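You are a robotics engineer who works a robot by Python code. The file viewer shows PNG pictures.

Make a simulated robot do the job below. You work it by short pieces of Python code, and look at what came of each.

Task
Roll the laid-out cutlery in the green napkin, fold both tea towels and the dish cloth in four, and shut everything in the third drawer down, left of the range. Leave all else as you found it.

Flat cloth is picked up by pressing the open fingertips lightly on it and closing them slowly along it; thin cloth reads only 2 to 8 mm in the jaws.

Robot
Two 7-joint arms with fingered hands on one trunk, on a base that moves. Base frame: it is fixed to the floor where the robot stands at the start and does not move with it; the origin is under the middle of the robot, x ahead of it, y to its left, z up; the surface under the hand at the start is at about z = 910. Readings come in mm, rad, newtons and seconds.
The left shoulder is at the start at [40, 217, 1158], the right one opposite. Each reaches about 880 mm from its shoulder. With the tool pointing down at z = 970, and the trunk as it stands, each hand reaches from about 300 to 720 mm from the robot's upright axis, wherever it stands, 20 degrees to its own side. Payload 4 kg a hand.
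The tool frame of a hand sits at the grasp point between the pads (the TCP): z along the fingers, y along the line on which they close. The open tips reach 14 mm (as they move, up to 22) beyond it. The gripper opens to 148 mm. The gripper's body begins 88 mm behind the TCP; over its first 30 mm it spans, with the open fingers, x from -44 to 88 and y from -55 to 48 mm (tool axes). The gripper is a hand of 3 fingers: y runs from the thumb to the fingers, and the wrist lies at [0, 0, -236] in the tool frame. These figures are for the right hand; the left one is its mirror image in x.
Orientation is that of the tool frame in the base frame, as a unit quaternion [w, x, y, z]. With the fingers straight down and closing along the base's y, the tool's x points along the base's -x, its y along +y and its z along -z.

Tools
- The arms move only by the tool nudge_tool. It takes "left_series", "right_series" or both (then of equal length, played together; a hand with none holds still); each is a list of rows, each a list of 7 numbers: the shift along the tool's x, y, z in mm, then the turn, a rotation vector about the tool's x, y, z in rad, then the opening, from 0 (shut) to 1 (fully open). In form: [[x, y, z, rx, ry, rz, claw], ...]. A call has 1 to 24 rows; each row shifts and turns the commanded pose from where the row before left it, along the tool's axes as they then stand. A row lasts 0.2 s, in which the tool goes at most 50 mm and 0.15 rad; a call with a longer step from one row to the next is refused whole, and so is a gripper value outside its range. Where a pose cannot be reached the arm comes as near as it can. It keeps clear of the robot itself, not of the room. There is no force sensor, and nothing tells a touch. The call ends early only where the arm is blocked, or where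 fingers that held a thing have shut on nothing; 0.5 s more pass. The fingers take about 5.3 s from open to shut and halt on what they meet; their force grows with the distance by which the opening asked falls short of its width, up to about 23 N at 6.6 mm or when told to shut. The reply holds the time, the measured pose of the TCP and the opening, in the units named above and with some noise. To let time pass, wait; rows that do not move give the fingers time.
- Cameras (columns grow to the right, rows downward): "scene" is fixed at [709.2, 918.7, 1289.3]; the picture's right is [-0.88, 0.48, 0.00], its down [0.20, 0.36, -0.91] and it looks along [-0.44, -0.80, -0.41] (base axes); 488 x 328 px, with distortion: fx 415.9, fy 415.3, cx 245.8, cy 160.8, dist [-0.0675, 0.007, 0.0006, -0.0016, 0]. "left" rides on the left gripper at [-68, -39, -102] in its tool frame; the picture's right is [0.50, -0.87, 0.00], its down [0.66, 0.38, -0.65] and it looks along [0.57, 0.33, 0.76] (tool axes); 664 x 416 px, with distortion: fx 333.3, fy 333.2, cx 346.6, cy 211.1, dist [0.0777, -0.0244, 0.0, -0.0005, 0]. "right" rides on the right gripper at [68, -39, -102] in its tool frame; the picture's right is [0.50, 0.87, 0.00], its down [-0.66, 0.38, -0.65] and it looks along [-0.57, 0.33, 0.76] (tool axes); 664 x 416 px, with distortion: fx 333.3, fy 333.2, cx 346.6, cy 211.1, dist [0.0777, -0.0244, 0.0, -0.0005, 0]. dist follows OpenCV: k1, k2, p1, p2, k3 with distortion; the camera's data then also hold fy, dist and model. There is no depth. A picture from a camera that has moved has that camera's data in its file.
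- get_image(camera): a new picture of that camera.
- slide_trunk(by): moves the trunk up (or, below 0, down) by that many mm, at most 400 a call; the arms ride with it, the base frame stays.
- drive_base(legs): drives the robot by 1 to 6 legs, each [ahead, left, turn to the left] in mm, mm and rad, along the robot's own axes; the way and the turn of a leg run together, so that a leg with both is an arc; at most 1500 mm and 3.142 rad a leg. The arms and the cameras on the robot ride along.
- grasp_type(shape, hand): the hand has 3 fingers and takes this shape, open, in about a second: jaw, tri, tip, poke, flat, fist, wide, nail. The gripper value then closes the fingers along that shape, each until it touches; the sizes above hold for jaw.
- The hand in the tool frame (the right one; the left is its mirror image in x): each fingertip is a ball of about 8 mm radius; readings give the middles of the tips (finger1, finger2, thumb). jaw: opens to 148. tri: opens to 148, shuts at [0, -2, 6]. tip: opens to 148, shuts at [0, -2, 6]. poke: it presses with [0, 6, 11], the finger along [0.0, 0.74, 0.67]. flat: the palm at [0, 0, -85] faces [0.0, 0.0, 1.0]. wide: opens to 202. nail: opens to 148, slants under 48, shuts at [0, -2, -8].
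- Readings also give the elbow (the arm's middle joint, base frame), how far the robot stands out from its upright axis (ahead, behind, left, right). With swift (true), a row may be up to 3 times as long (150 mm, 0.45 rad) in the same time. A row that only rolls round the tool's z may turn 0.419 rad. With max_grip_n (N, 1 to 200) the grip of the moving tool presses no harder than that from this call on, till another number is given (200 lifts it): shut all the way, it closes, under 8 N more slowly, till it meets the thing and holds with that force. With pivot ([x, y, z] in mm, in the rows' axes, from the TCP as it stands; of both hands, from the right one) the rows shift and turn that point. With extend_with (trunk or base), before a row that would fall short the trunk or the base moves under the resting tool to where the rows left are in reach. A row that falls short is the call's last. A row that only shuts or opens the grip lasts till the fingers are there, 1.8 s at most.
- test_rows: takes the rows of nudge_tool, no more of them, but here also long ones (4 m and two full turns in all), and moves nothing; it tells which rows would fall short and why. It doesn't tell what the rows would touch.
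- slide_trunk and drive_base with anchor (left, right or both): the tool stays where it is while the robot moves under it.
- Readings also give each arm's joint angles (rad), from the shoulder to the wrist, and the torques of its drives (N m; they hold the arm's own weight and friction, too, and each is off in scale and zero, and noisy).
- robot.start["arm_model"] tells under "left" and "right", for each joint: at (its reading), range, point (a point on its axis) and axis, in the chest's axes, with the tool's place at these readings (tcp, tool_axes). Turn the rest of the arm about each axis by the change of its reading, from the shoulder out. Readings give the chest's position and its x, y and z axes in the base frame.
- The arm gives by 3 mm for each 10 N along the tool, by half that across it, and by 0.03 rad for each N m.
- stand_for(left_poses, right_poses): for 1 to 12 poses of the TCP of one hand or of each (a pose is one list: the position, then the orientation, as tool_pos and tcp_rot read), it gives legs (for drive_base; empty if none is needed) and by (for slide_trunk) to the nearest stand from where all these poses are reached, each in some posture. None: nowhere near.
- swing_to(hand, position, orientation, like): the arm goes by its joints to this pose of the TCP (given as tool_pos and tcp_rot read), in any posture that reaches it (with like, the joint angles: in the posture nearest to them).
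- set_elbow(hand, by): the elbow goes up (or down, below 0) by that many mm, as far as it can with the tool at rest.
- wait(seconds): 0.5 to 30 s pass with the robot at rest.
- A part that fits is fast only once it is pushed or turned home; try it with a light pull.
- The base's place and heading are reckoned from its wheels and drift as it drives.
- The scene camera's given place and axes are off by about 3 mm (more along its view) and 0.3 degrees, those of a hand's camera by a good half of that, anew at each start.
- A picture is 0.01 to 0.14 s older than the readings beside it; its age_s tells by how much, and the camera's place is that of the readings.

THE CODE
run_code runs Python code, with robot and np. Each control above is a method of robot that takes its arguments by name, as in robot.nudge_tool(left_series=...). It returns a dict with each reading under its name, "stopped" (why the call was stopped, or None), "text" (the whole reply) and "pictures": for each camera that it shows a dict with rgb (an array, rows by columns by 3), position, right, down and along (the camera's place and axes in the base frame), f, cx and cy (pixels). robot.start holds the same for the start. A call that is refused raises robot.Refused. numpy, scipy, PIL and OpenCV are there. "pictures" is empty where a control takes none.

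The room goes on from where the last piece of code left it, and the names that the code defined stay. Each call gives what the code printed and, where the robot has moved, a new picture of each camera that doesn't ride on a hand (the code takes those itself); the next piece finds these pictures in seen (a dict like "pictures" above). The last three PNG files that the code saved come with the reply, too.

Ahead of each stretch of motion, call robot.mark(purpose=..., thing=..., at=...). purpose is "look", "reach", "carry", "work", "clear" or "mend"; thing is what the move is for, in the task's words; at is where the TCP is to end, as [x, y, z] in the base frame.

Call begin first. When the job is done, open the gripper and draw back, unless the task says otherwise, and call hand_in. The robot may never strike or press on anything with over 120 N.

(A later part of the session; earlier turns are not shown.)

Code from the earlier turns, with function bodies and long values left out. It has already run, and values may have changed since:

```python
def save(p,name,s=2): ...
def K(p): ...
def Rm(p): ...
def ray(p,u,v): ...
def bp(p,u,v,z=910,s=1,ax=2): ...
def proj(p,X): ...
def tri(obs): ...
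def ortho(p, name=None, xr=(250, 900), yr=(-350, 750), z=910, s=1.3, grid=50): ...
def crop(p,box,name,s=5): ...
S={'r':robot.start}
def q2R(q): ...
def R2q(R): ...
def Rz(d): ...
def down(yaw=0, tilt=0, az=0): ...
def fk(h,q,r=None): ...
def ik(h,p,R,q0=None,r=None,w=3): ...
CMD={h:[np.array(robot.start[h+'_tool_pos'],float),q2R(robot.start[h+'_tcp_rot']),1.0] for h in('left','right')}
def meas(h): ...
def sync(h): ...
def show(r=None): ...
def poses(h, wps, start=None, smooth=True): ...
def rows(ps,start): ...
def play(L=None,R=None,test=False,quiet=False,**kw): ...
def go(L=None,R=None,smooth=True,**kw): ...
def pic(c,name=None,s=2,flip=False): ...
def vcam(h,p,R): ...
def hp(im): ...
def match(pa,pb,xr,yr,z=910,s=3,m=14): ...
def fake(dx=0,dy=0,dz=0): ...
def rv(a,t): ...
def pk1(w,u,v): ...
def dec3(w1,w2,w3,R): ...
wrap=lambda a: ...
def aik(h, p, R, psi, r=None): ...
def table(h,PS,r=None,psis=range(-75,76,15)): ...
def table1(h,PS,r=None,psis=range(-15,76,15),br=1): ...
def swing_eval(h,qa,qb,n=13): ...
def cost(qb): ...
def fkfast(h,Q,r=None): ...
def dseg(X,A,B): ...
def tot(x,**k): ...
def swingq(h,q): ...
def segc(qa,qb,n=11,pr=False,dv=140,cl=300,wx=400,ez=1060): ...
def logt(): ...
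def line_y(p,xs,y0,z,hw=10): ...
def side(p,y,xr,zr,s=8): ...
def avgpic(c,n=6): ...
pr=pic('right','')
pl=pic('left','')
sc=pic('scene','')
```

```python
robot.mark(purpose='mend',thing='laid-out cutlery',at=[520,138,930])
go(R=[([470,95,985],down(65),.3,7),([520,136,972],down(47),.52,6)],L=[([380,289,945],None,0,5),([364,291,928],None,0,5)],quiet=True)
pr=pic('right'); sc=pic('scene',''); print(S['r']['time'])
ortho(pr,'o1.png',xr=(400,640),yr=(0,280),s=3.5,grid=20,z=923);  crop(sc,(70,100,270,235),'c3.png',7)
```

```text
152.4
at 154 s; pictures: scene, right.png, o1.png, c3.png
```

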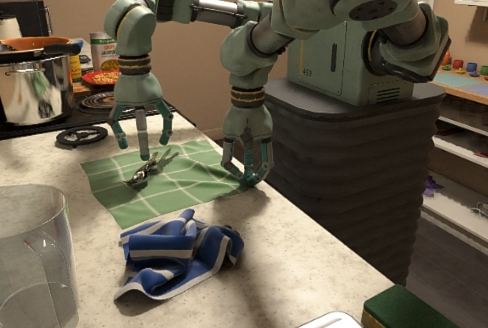

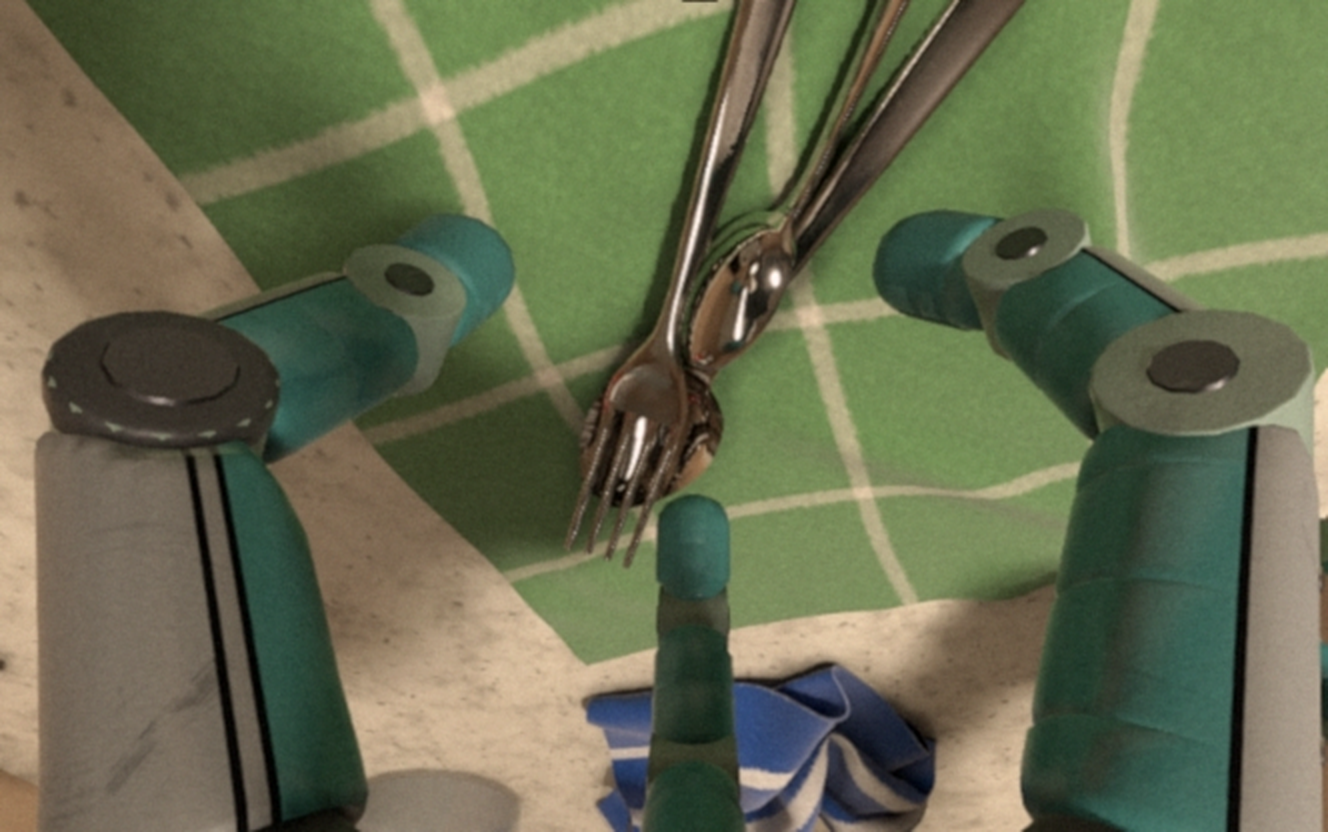

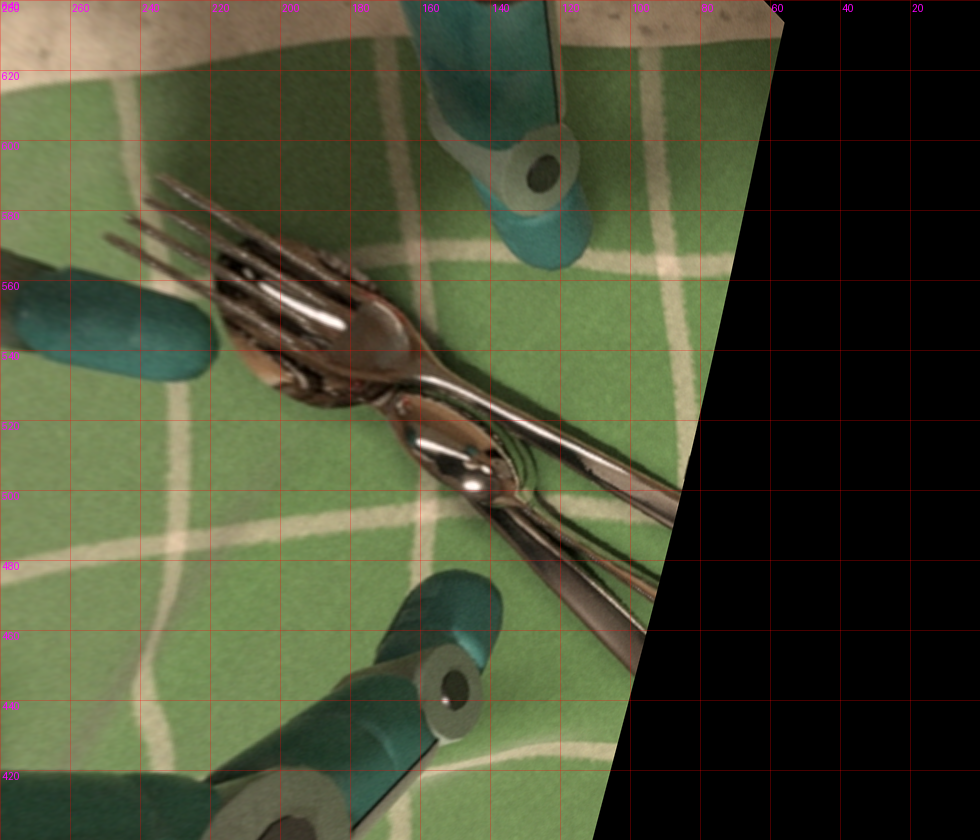

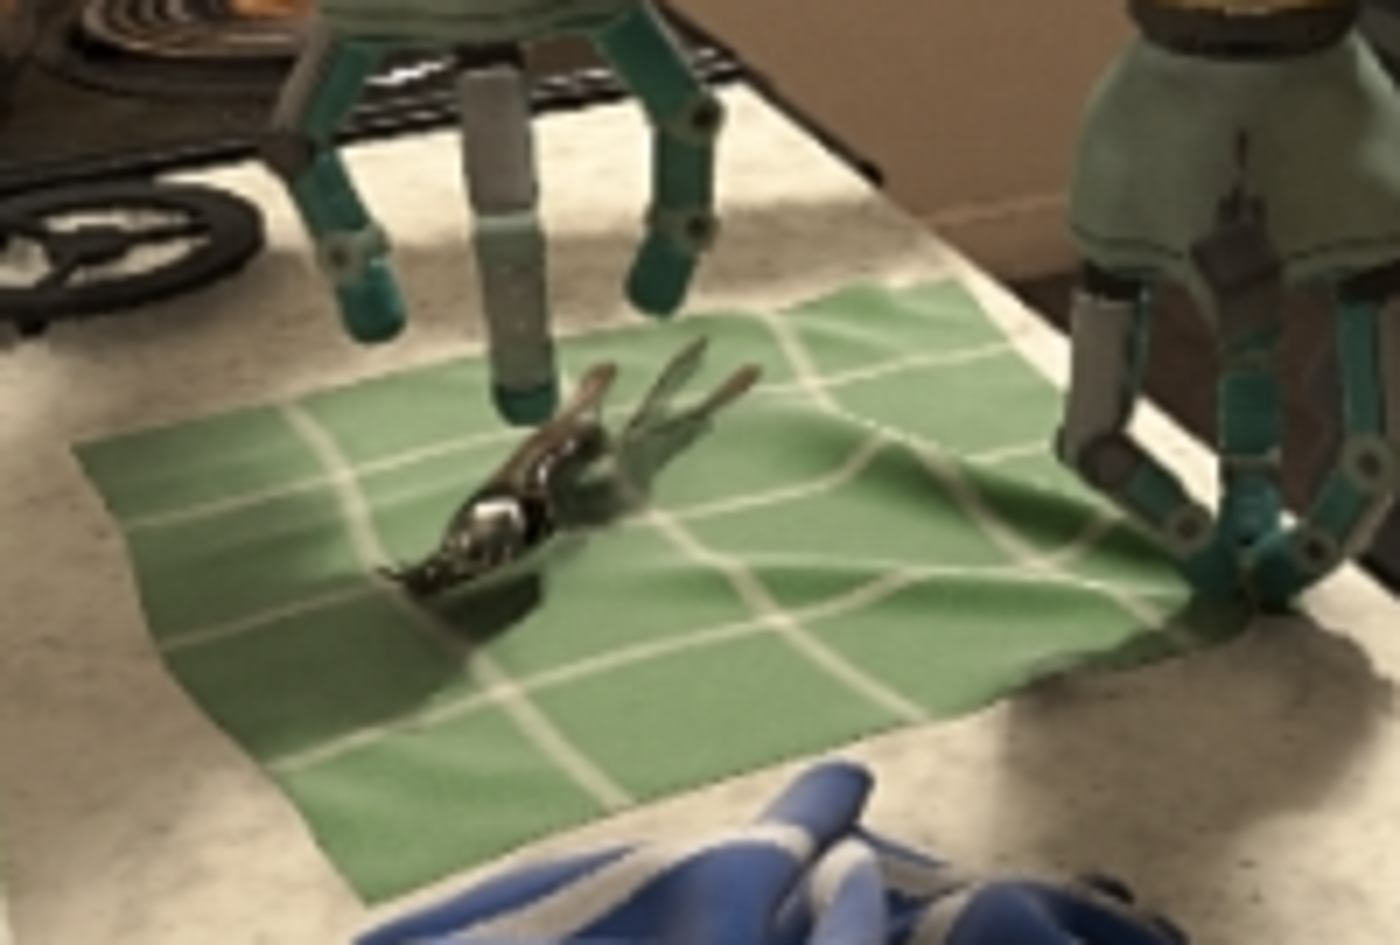

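```python
robot.mark(purpose='mend',thing='laid-out cutlery',at=[440,178,933])
go(R=[([508,151,945],down(52),.46,2),([508,151,929.5],None,.45,2),([511,149,929.5],None,.2,7),(None,None,0,1)],max_grip_n=3); logt()
pr=pic('right'); sc=pic('scene',''); crop(sc,(70,100,270,235),'c3.png',7)
```

```text
L [364.5 291.2 927.2] err [ 0.5  0.2 -0.8] [ 0.2 -0.   0. ] w 10.8 q [ 2.05  0.52 -2.15  2.29 -1.79  1.26  1.26] elb [338.0, 537.0, 1296.0]
R [511.9 149.1 929.4] err [ 0.9  0.1 -0.1] [ 0.1  0.3 -0.6] w 33.1 q [ 1.73  0.22 -1.78  1.52 -1.92  1.68  1.44] elb [399.0, -106.0, 1209.0]
t 159.9 stopped None base [-1.5, 161.1, -0.003] chest [4.9, 160.3, 1156.4]
tips L [[-7.6, 4.1, 3.3], [6.4, 5.1, 4.1], [0.0, -8.8, 4.3]] R [[17.1, 10.1, 4.5], [-17.3, 9.9, 4.9], [0.3, -22.3, 5.4]]
at 161 s; pictures: scene, right.png, c3.png
```

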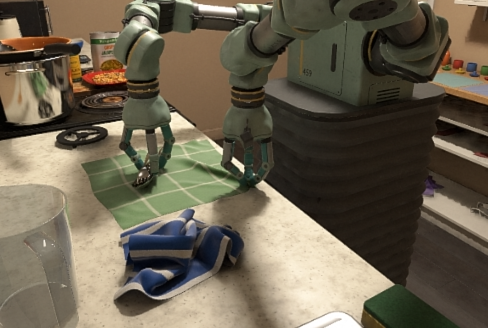

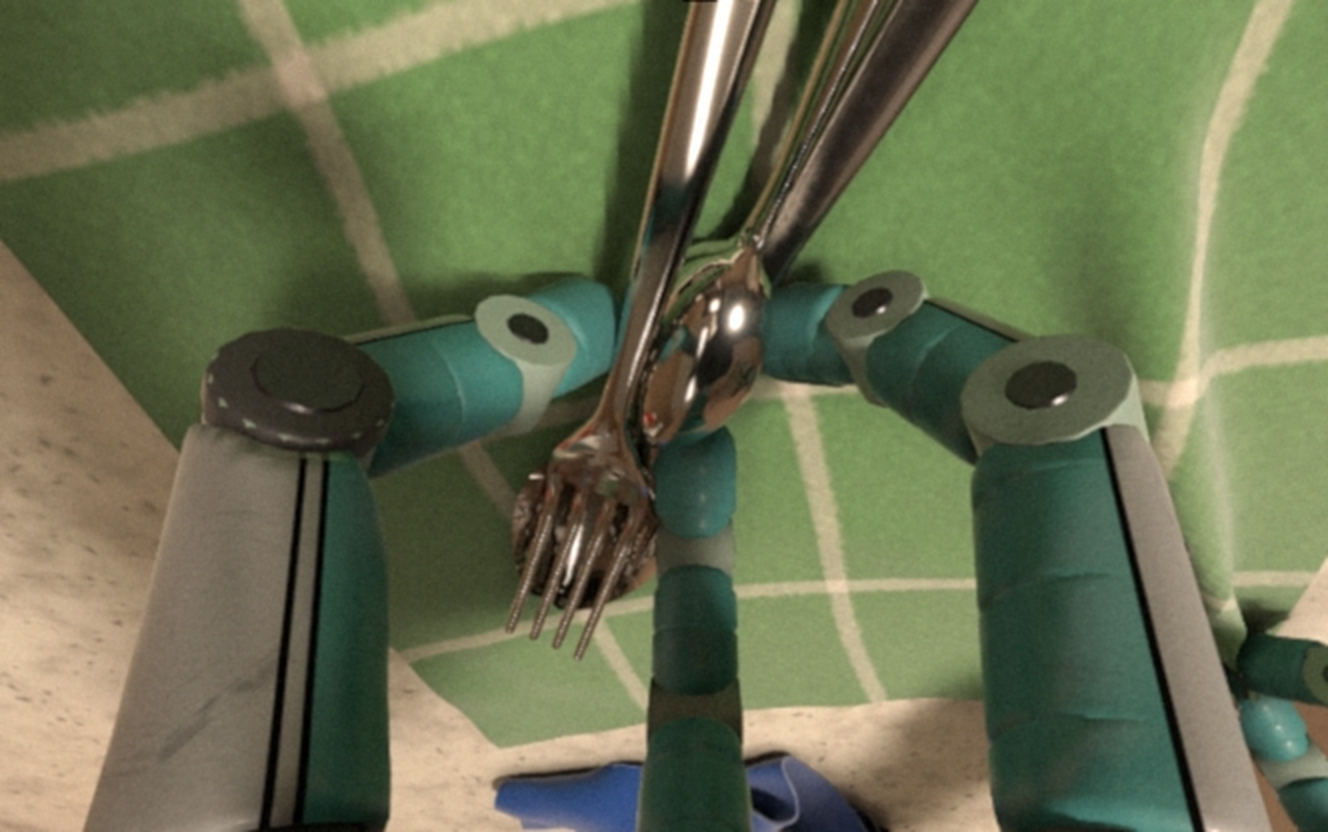

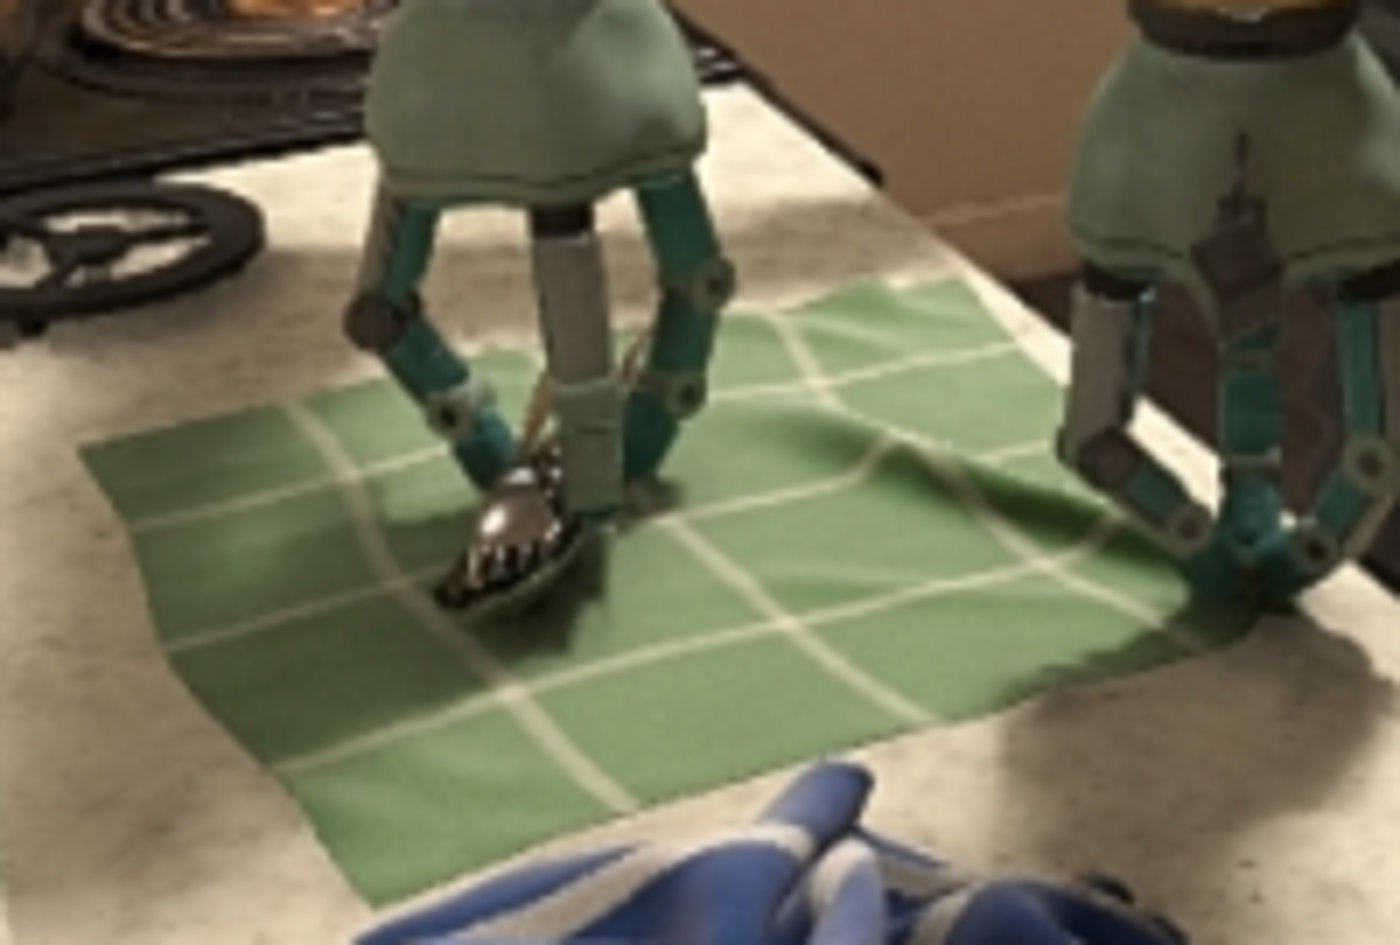

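```python
robot.mark(purpose='mend',thing='laid-out cutlery',at=[440,176,930])
go(R=[([508,151,940],down(54),0,2),([444,174,942],down(88),0,7),([440,176,932],down(90),0,2)],max_grip_n=4); logt()
pr=pic('right'); sc=pic('scene',''); crop(sc,(70,100,270,235),'c3.png',7)
```

```text
L [364.  291.2 927.3] err [ 0.   0.2 -0.7] [ 0.2 -0.   0. ] w 10.8 q [ 2.05  0.52 -2.15  2.28 -1.79  1.26  1.26] elb [338.0, 537.0, 1295.0]
R [441.4 177.3 938.9] err [1.4 1.3 6.9] [ 0.5 -0.2 -0.4] w 20.6 q [ 1.78  0.19 -1.77  1.76 -1.89  1.63  1.05] elb [397.0, -98.0, 1226.0]
t 164.5 stopped None base [-1.5, 161.1, -0.003] chest [3.4, 160.3, 1156.6]
tips L [[-7.6, 4.1, 3.3], [6.4, 5.1, 4.1], [0.0, -8.8, 4.3]] R [[10.2, 8.1, 4.4], [-9.2, 7.4, 3.2], [0.1, -15.1, 3.7]]
at 166 s; pictures: scene, right.png, c3.png
```

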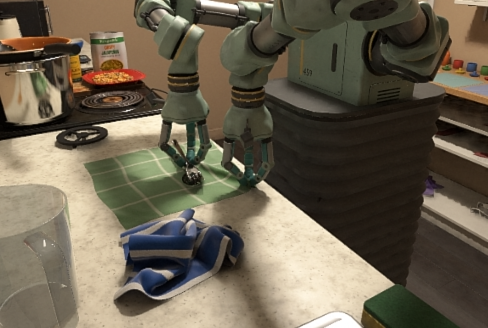

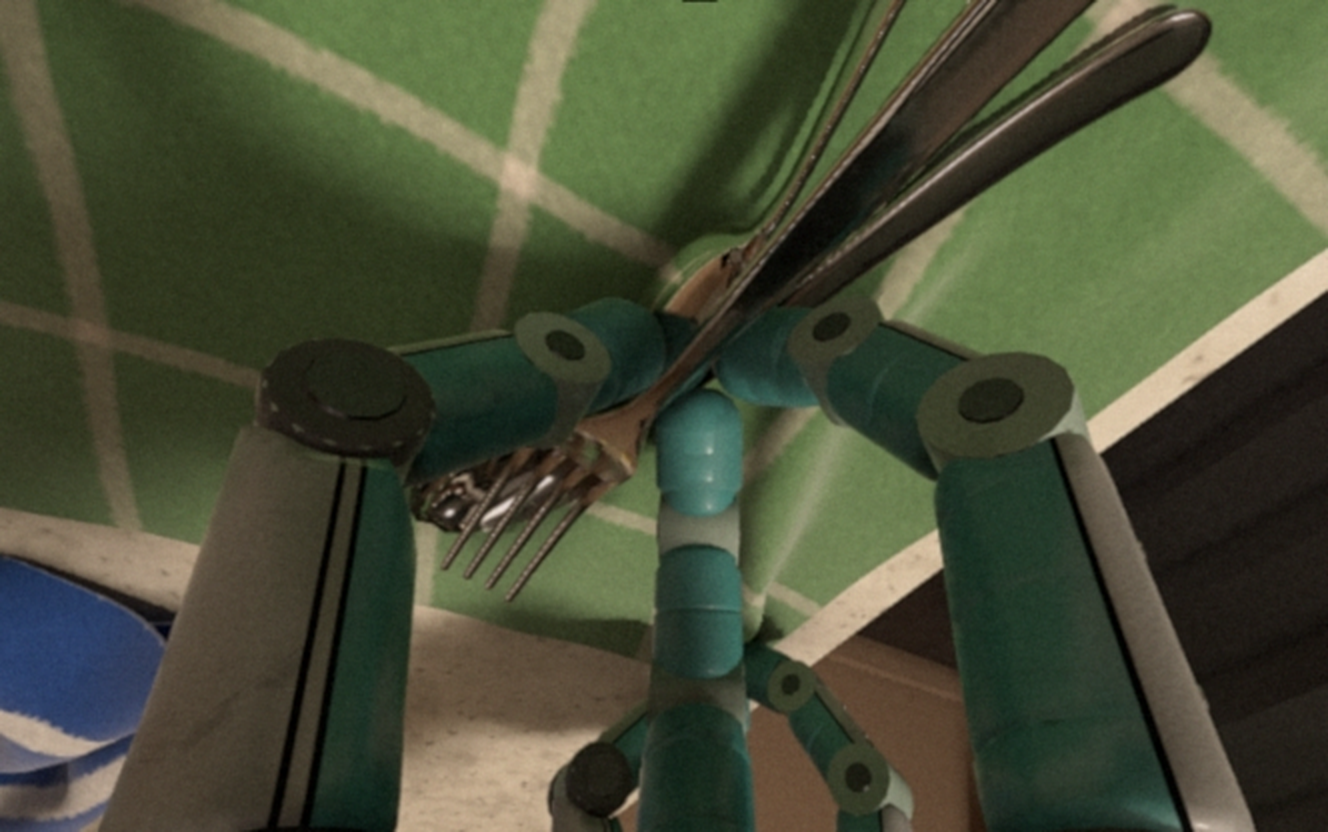

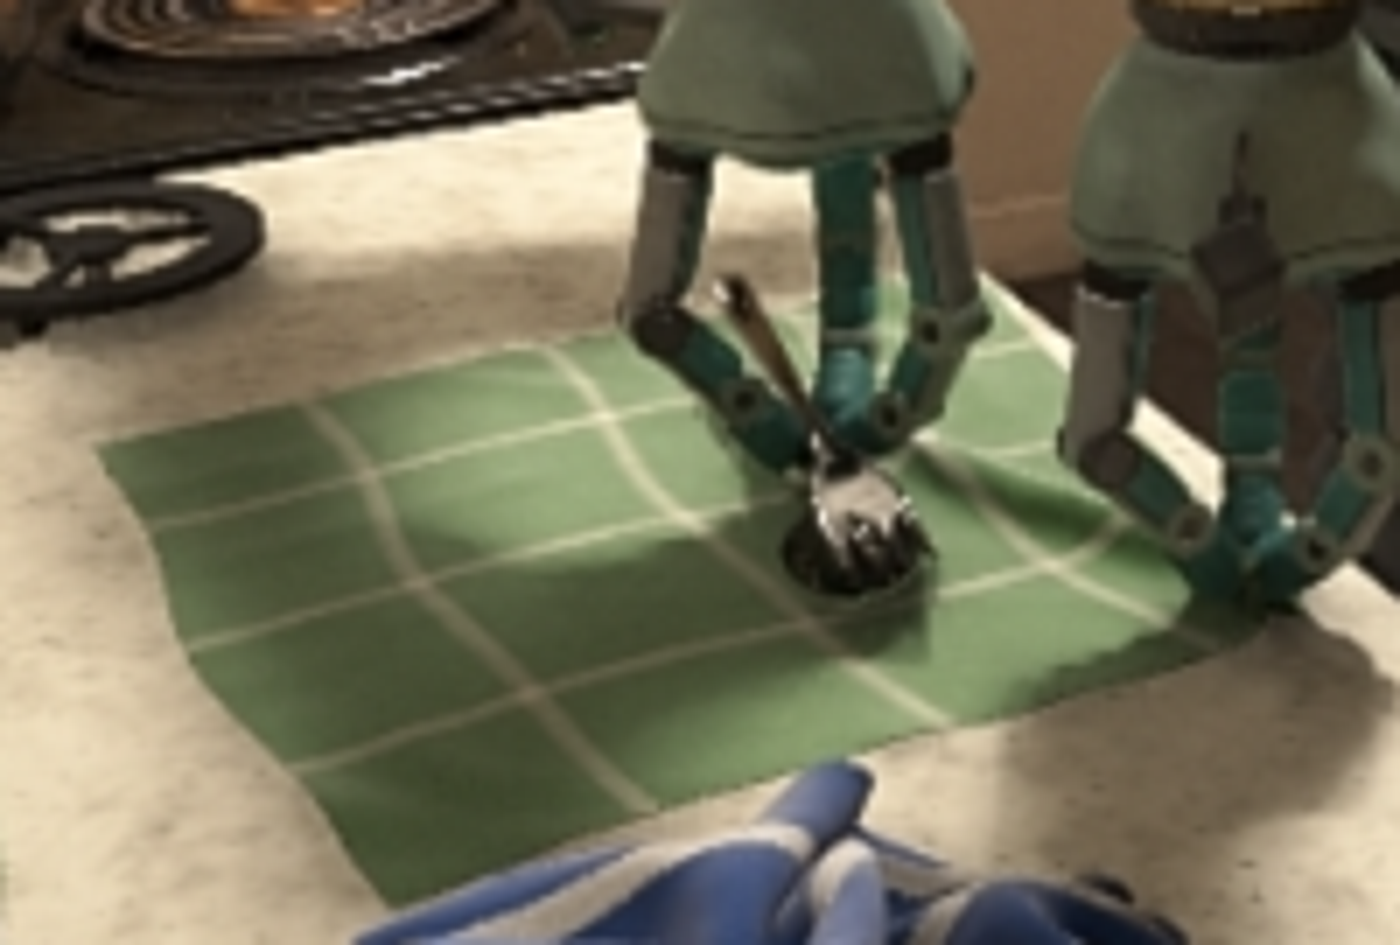

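```python
robot.mark(purpose='clear',thing='laid-out cutlery',at=[438,170,975])
go(R=[([442,176,939],None,.1,2),([442,176,940],None,.26,4),([438,168,975],None,.33,2),([365,55,958],None,.36,5)]); logt()
pr=pic('right'); sc=pic('scene',''); crop(sc,(70,100,270,235),'c3.png',7); ortho(pr,'o1.png',xr=(300,540),yr=(-20,340),s=3.5,grid=20,z=912)
```

```text
L [364.4 290.3 927.4] err [ 0.4 -0.7 -0.6] [ 0.2 -0.   0. ] w 10.8 q [ 2.05  0.52 -2.15  2.28 -1.79  1.26  1.26] elb [338.0, 537.0, 1295.0]
R [364.9  55.  958.2] err [-0.1 -0.   0.2] [ 0.5  0.2 -0.5] w 52.8 q [ 1.85  0.55 -1.76  2.25 -1.91  1.66  1.17] elb [356.0, -222.0, 1241.0]
t 169.5 stopped None base [-1.5, 161.1, -0.003] chest [4.0, 159.2, 1156.5]
tips L [[-7.6, 4.1, 3.3], [6.4, 5.1, 4.1], [0.0, -8.8, 4.3]] R [[29.8, 16.6, 6.5], [-29.8, 17.8, 5.5], [-0.1, -34.2, 6.4]]
at 171 s; pictures: scene, right.png, c3.png, o1.png
```

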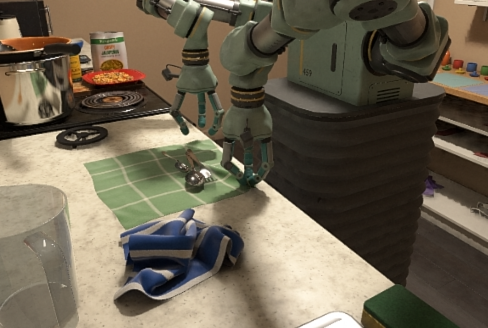

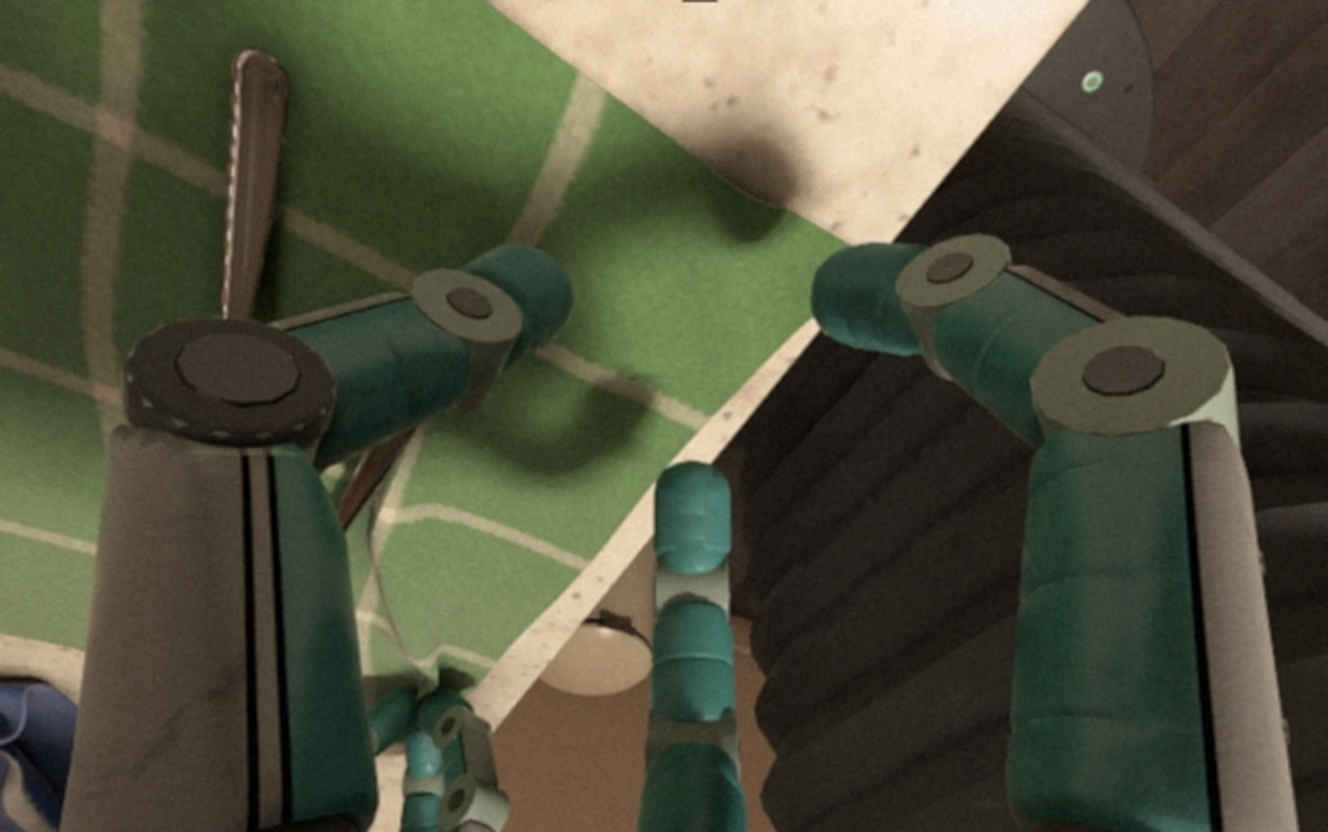

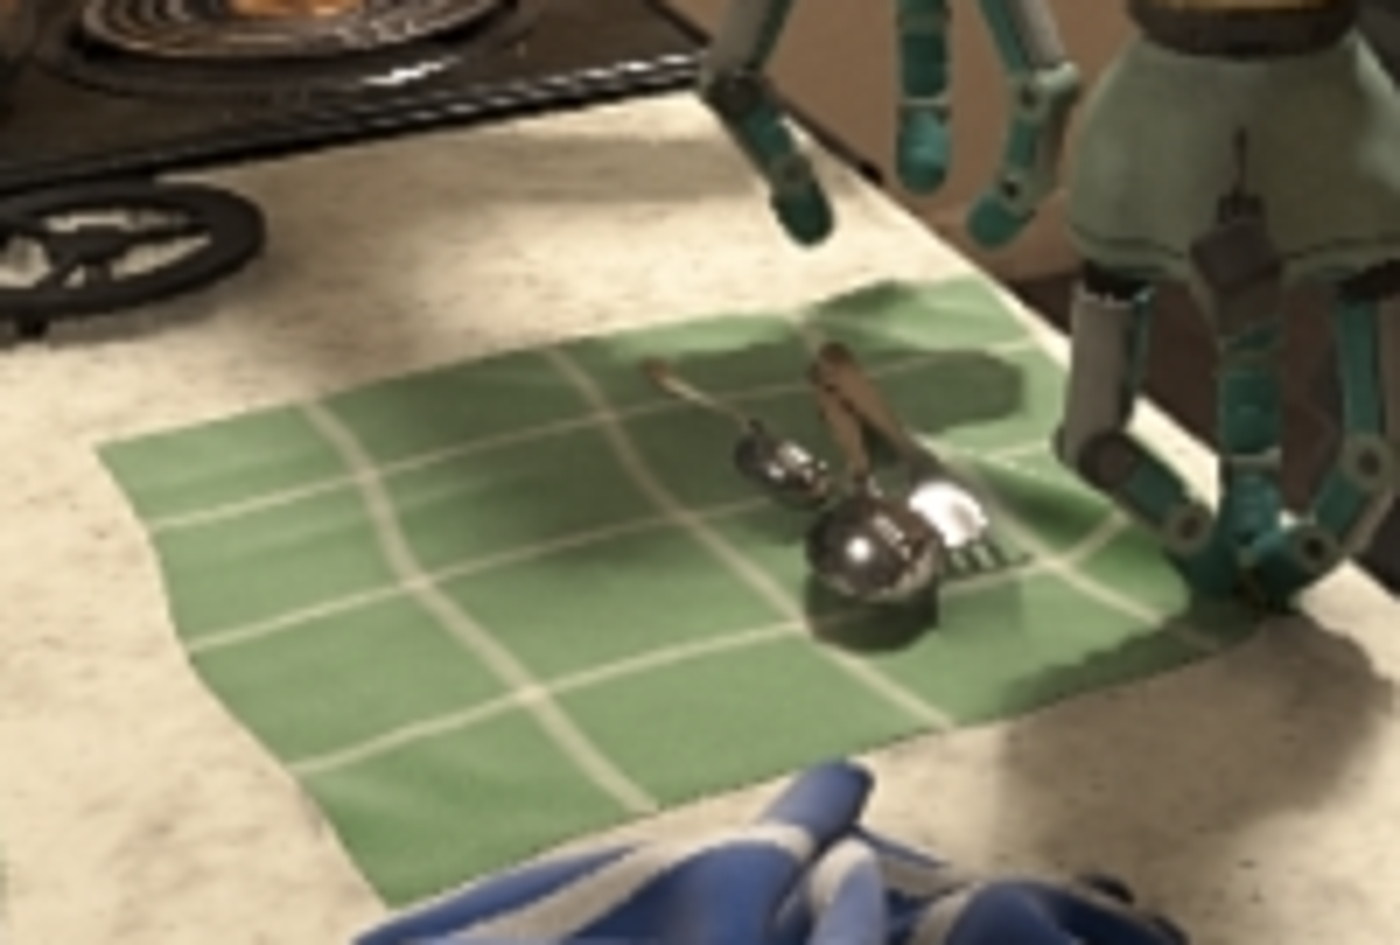

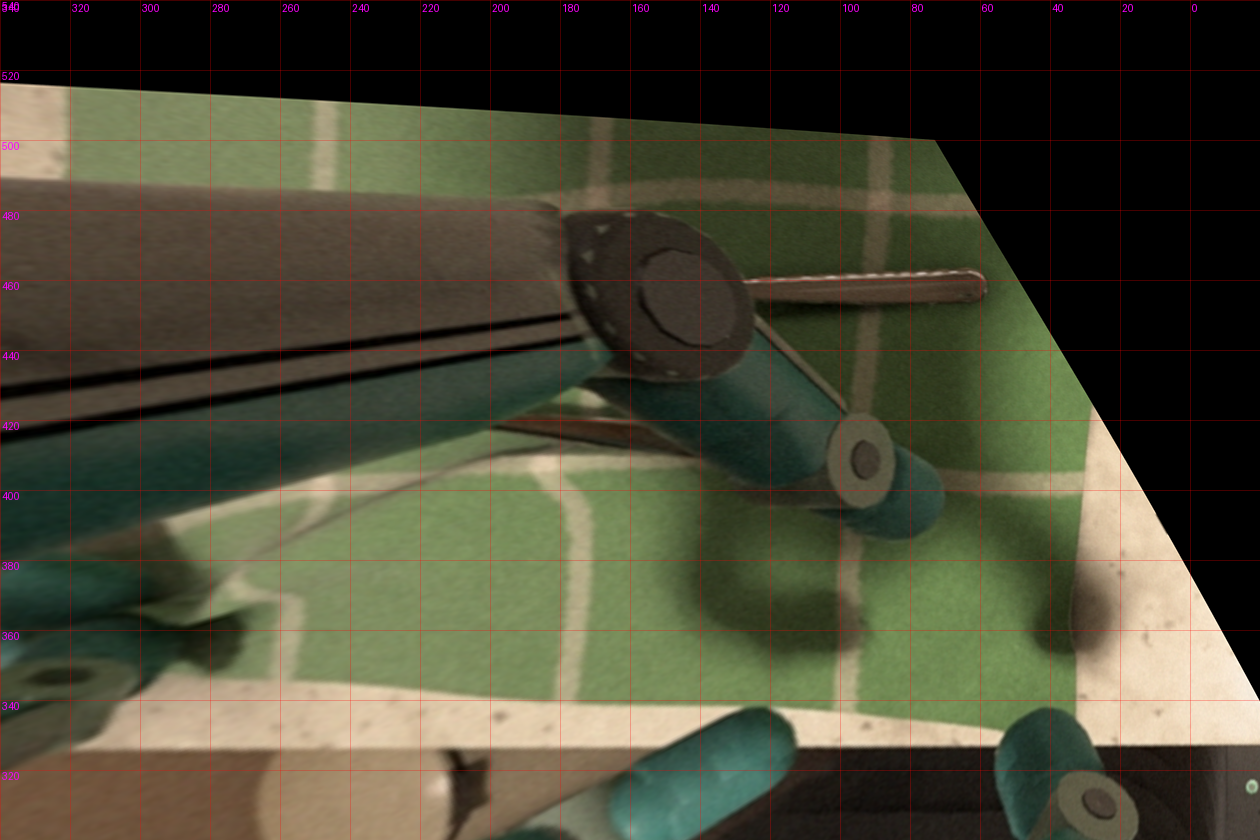

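```python
robot.mark(purpose='reach',thing='green napkin',at=[362,58,922])
go(R=[([361,45,932],down(62),.34,4),([361,45,922.2],None,.34,2),([361,58,922.2],None,.04,10),(None,None,0,1)],max_grip_n=15); logt()
pr=pic('right'); sc=pic('scene',''); crop(sc,(70,100,270,235),'c3.png',7)
```

```text
L [364.4 290.7 927.3] err [ 0.4 -0.3 -0.7] [ 0.2 -0.   0. ] w 10.8 q [ 2.05  0.52 -2.15  2.28 -1.79  1.26  1.26] elb [338.0, 537.0, 1295.0]
R [360.9  58.2 923.4] err [-0.1  0.2  1.2] [ 0.5  0.3 -0.2] w 15.4 q [ 1.73  0.54 -1.75  2.26 -2.04  1.68  1.69] elb [364.0, -220.0, 1204.0]
t 175.9 stopped None base [-1.5, 161.1, -0.003] chest [4.1, 159.7, 1156.5]
tips L [[-7.6, 4.1, 3.3], [6.4, 5.1, 4.1], [0.0, -8.8, 4.3]] R [[7.8, 4.1, 1.4], [-7.3, 2.8, 2.0], [-0.2, -10.0, 2.6]]
at 177 s; pictures: scene, right.png, c3.png
```

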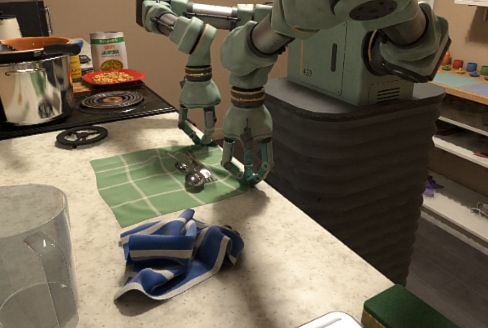

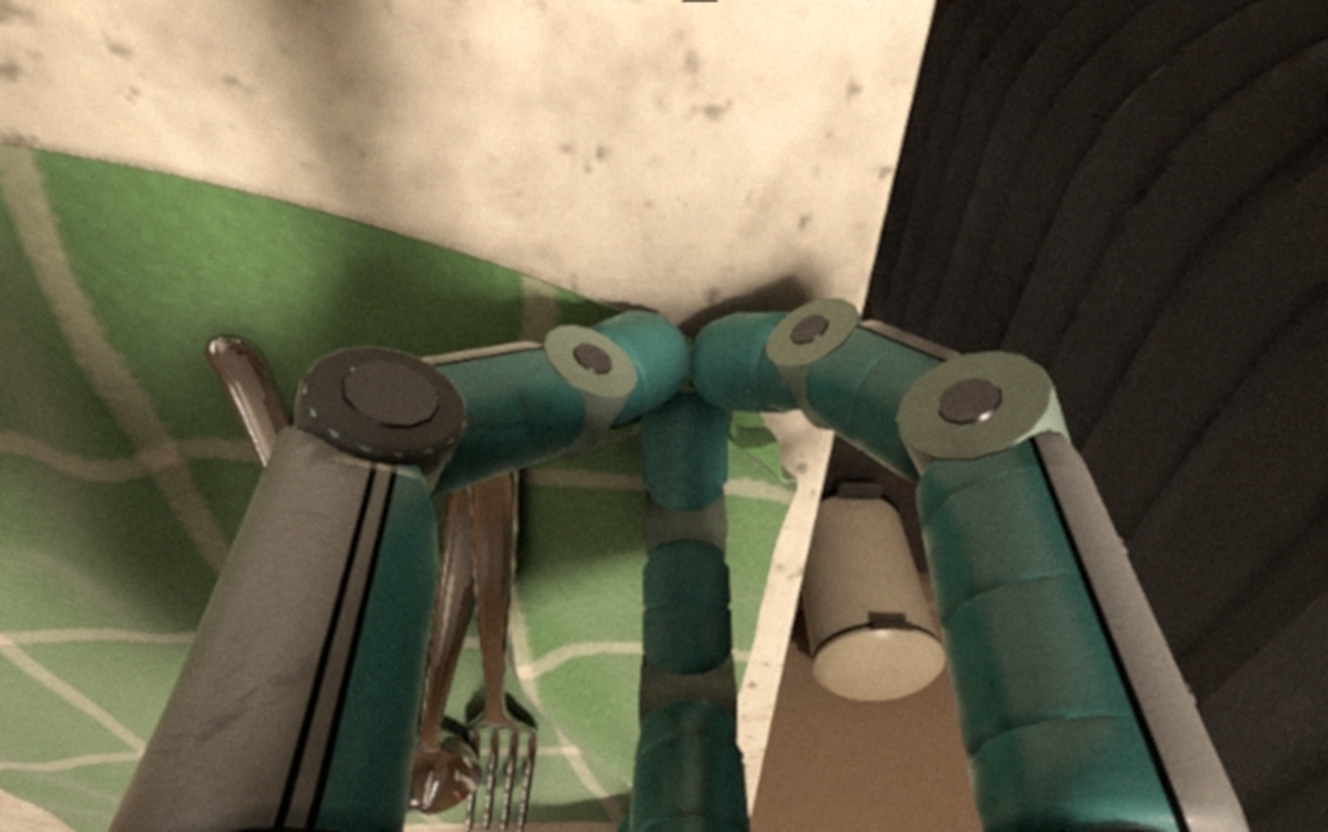

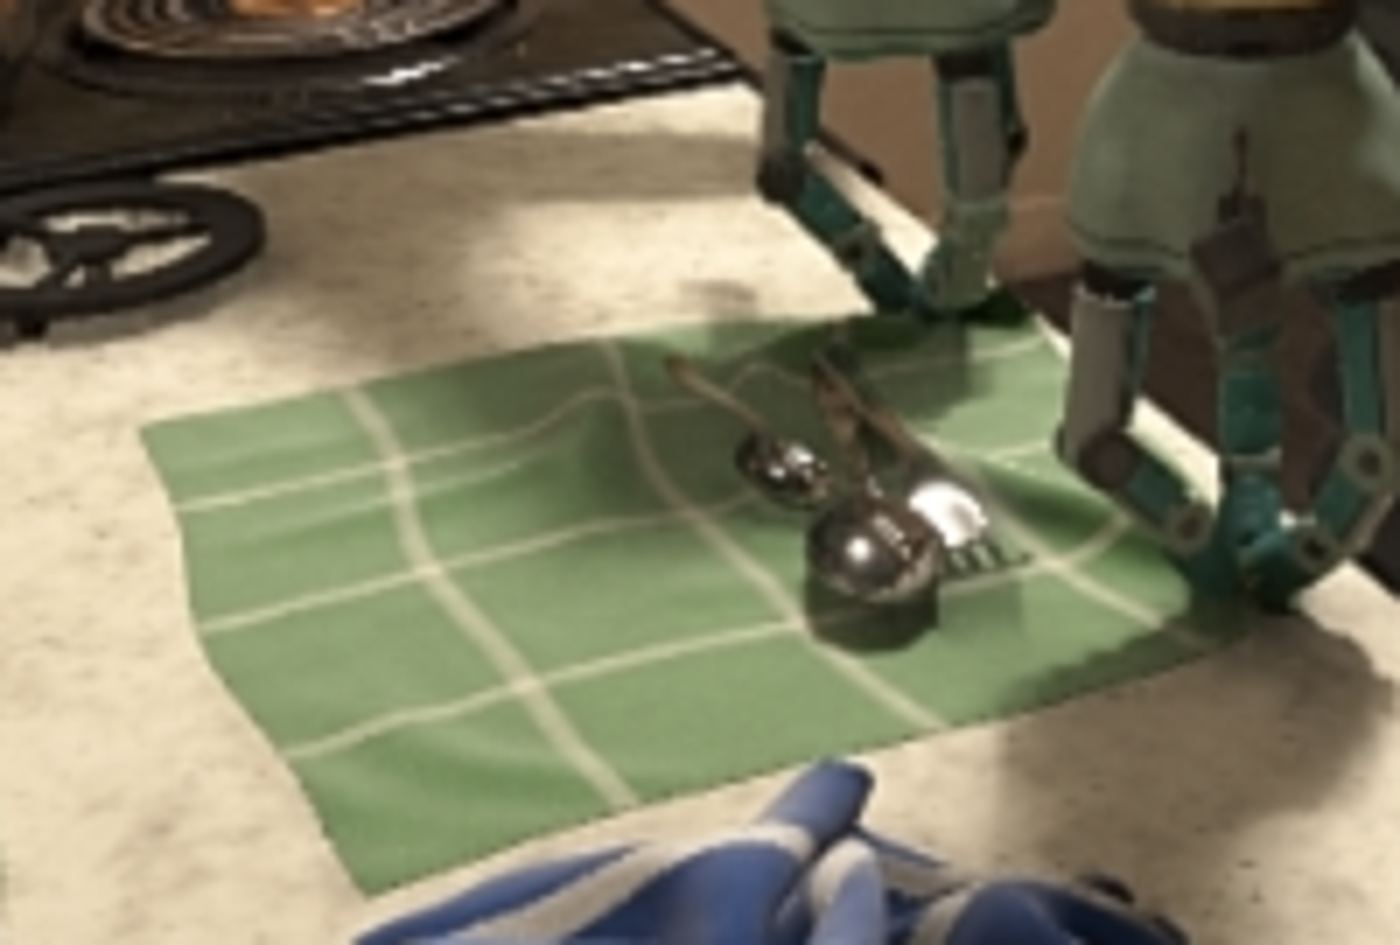

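```python
robot.mark(purpose='work',thing='green napkin',at=[497,45,930])
go(R=[([378,50,950],None,0,2),([412,45,970],down(62,-8,0),0,3)],L=[([380,293,950],None,0,2),([412,295,970],down(90,-8,0),0,3)]); logt()
pr=pic('right'); pic('left'); sc=pic('scene',''); crop(sc,(70,100,270,235),'c3.png',7)
```

```text
L [412.4 293.4 969.9] err [ 0.4 -1.6 -0.1] [-0.1  0.  -0.1] w 10.8 q [ 2.08  0.51 -2.11  1.97 -1.51  1.43  0.8 ] elb [335.0, 533.0, 1306.0]
R [412.8  46.  970.2] err [0.8 1.  0.2] [ 0.6  0.1 -0.3] w 14.2 q [ 1.81  0.55 -1.74  1.96 -1.81  1.78  1.3 ] elb [358.0, -222.0, 1231.0]
t 179.1 stopped None base [-1.5, 161.1, -0.003] chest [5.2, 159.6, 1156.4]
tips L [[-7.6, 4.1, 3.3], [6.4, 5.1, 4.1], [0.0, -8.8, 4.3]] R [[7.8, 3.2, 2.6], [-8.2, 3.0, 2.7], [-0.2, -10.0, 2.6]]
at 181 s; pictures: scene, right.png, left.png, c3.png
```

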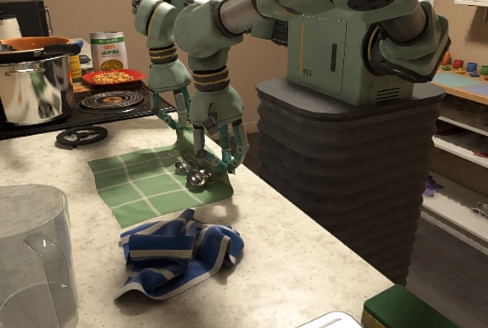

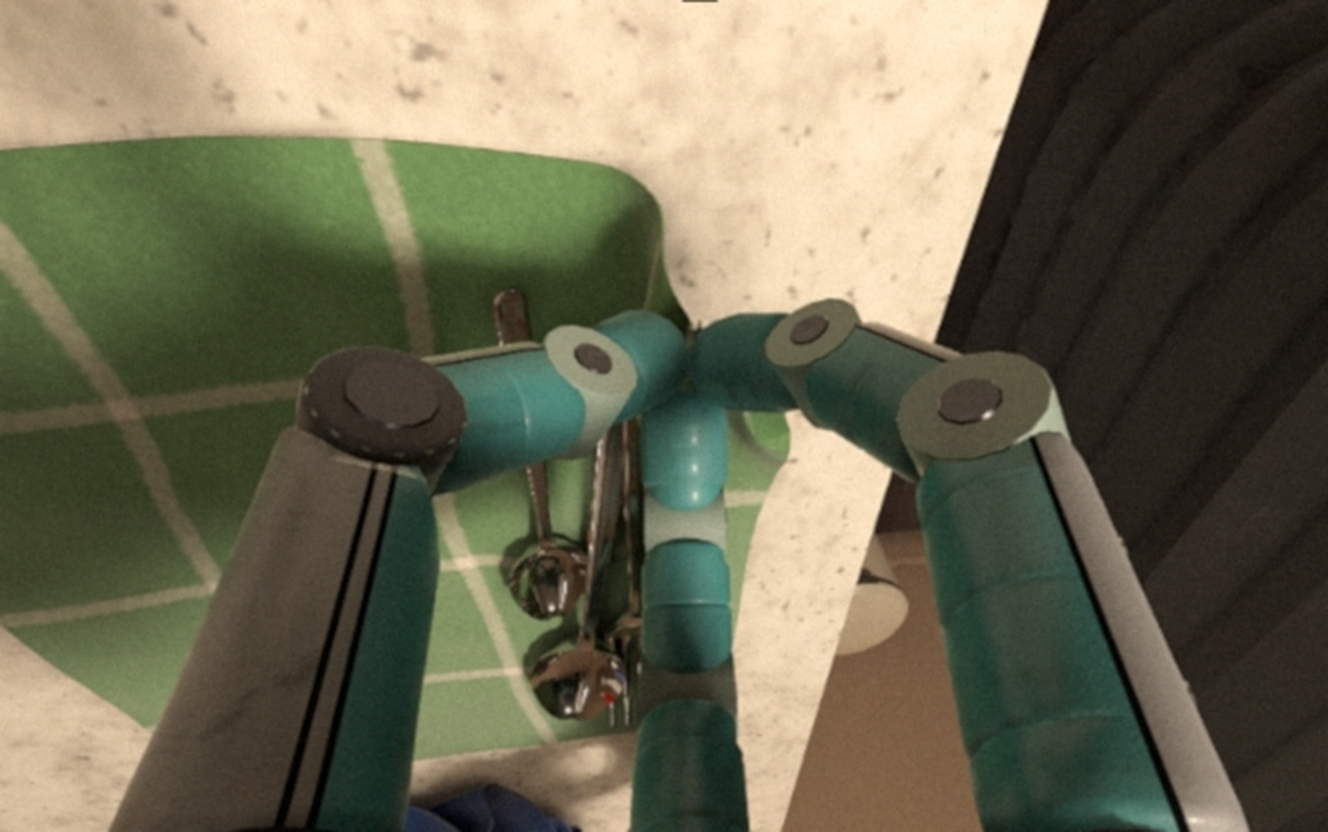

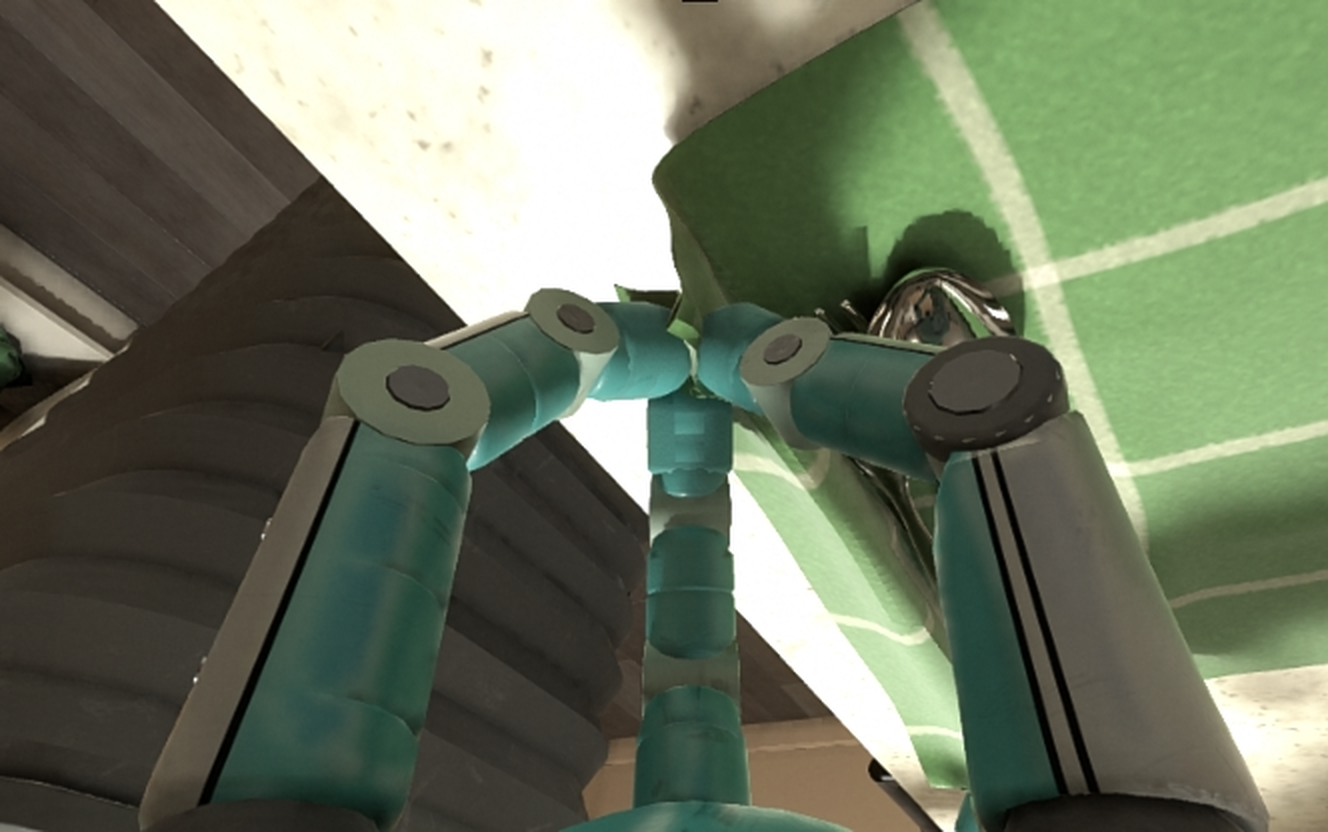

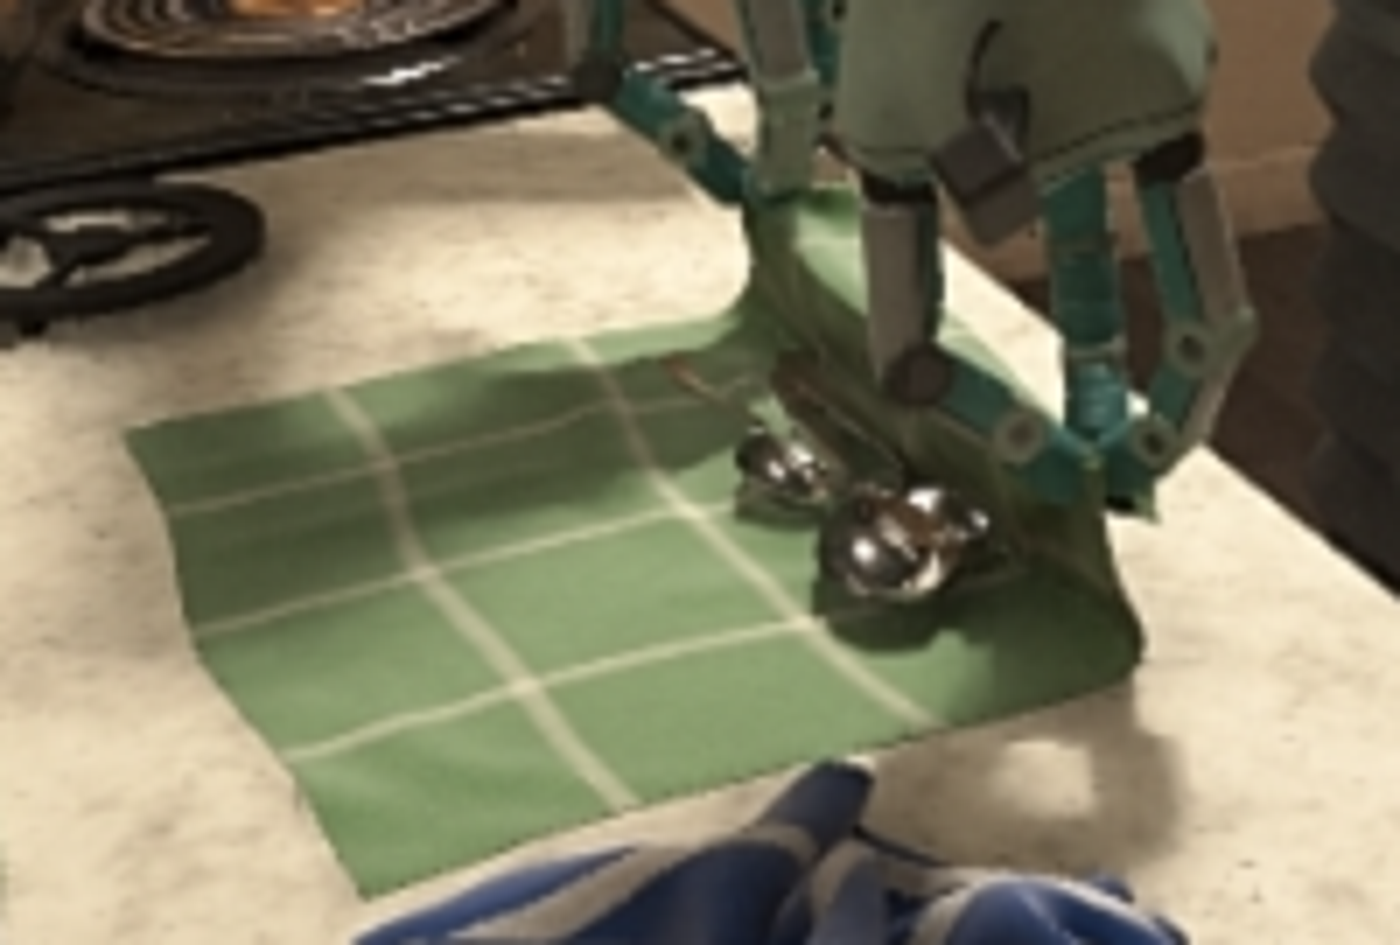

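```python
go(R=[([455,45,968],down(62,-18,0),0,3),([485,45,950],down(62,-26,0),0,2),([497,45,930],down(62,-30,0),0,2)],L=[([455,295,968],down(90,-18,0),0,3),([485,295,950],down(90,-26,0),0,2),([497,295,930],down(90,-30,0),0,2)]); logt()
pr=pic('right'); pic('left'); sc=pic('scene',''); crop(sc,(70,100,270,235),'c3.png',7)
```

```text
L [498.  293.6 929.6] err [ 1.  -1.4 -0.4] [-0.3  0.2 -0.1] w 10.8 q [ 1.82  0.25 -2.2   1.13 -1.39  1.95  0.01] elb [392.0, 444.0, 1228.0]
R [497.8  46.2 930.3] err [0.8 1.2 0.3] [ 0.8  0.  -0.4] w 14.2 q [ 1.71  0.28 -1.95  1.12 -1.63  2.09  0.54] elb [397.0, -129.0, 1197.0]
t 187.0 stopped None base [-1.5, 161.1, -0.003] chest [6.1, 159.8, 1157.0]
tips L [[-7.6, 4.1, 3.3], [7.4, 5.5, 3.9], [0.0, -8.8, 4.3]] R [[7.8, 3.2, 2.6], [-8.2, 3.0, 2.7], [-0.2, -10.0, 2.6]]
at 189 s; pictures: scene, right.png, left.png, c3.png
```

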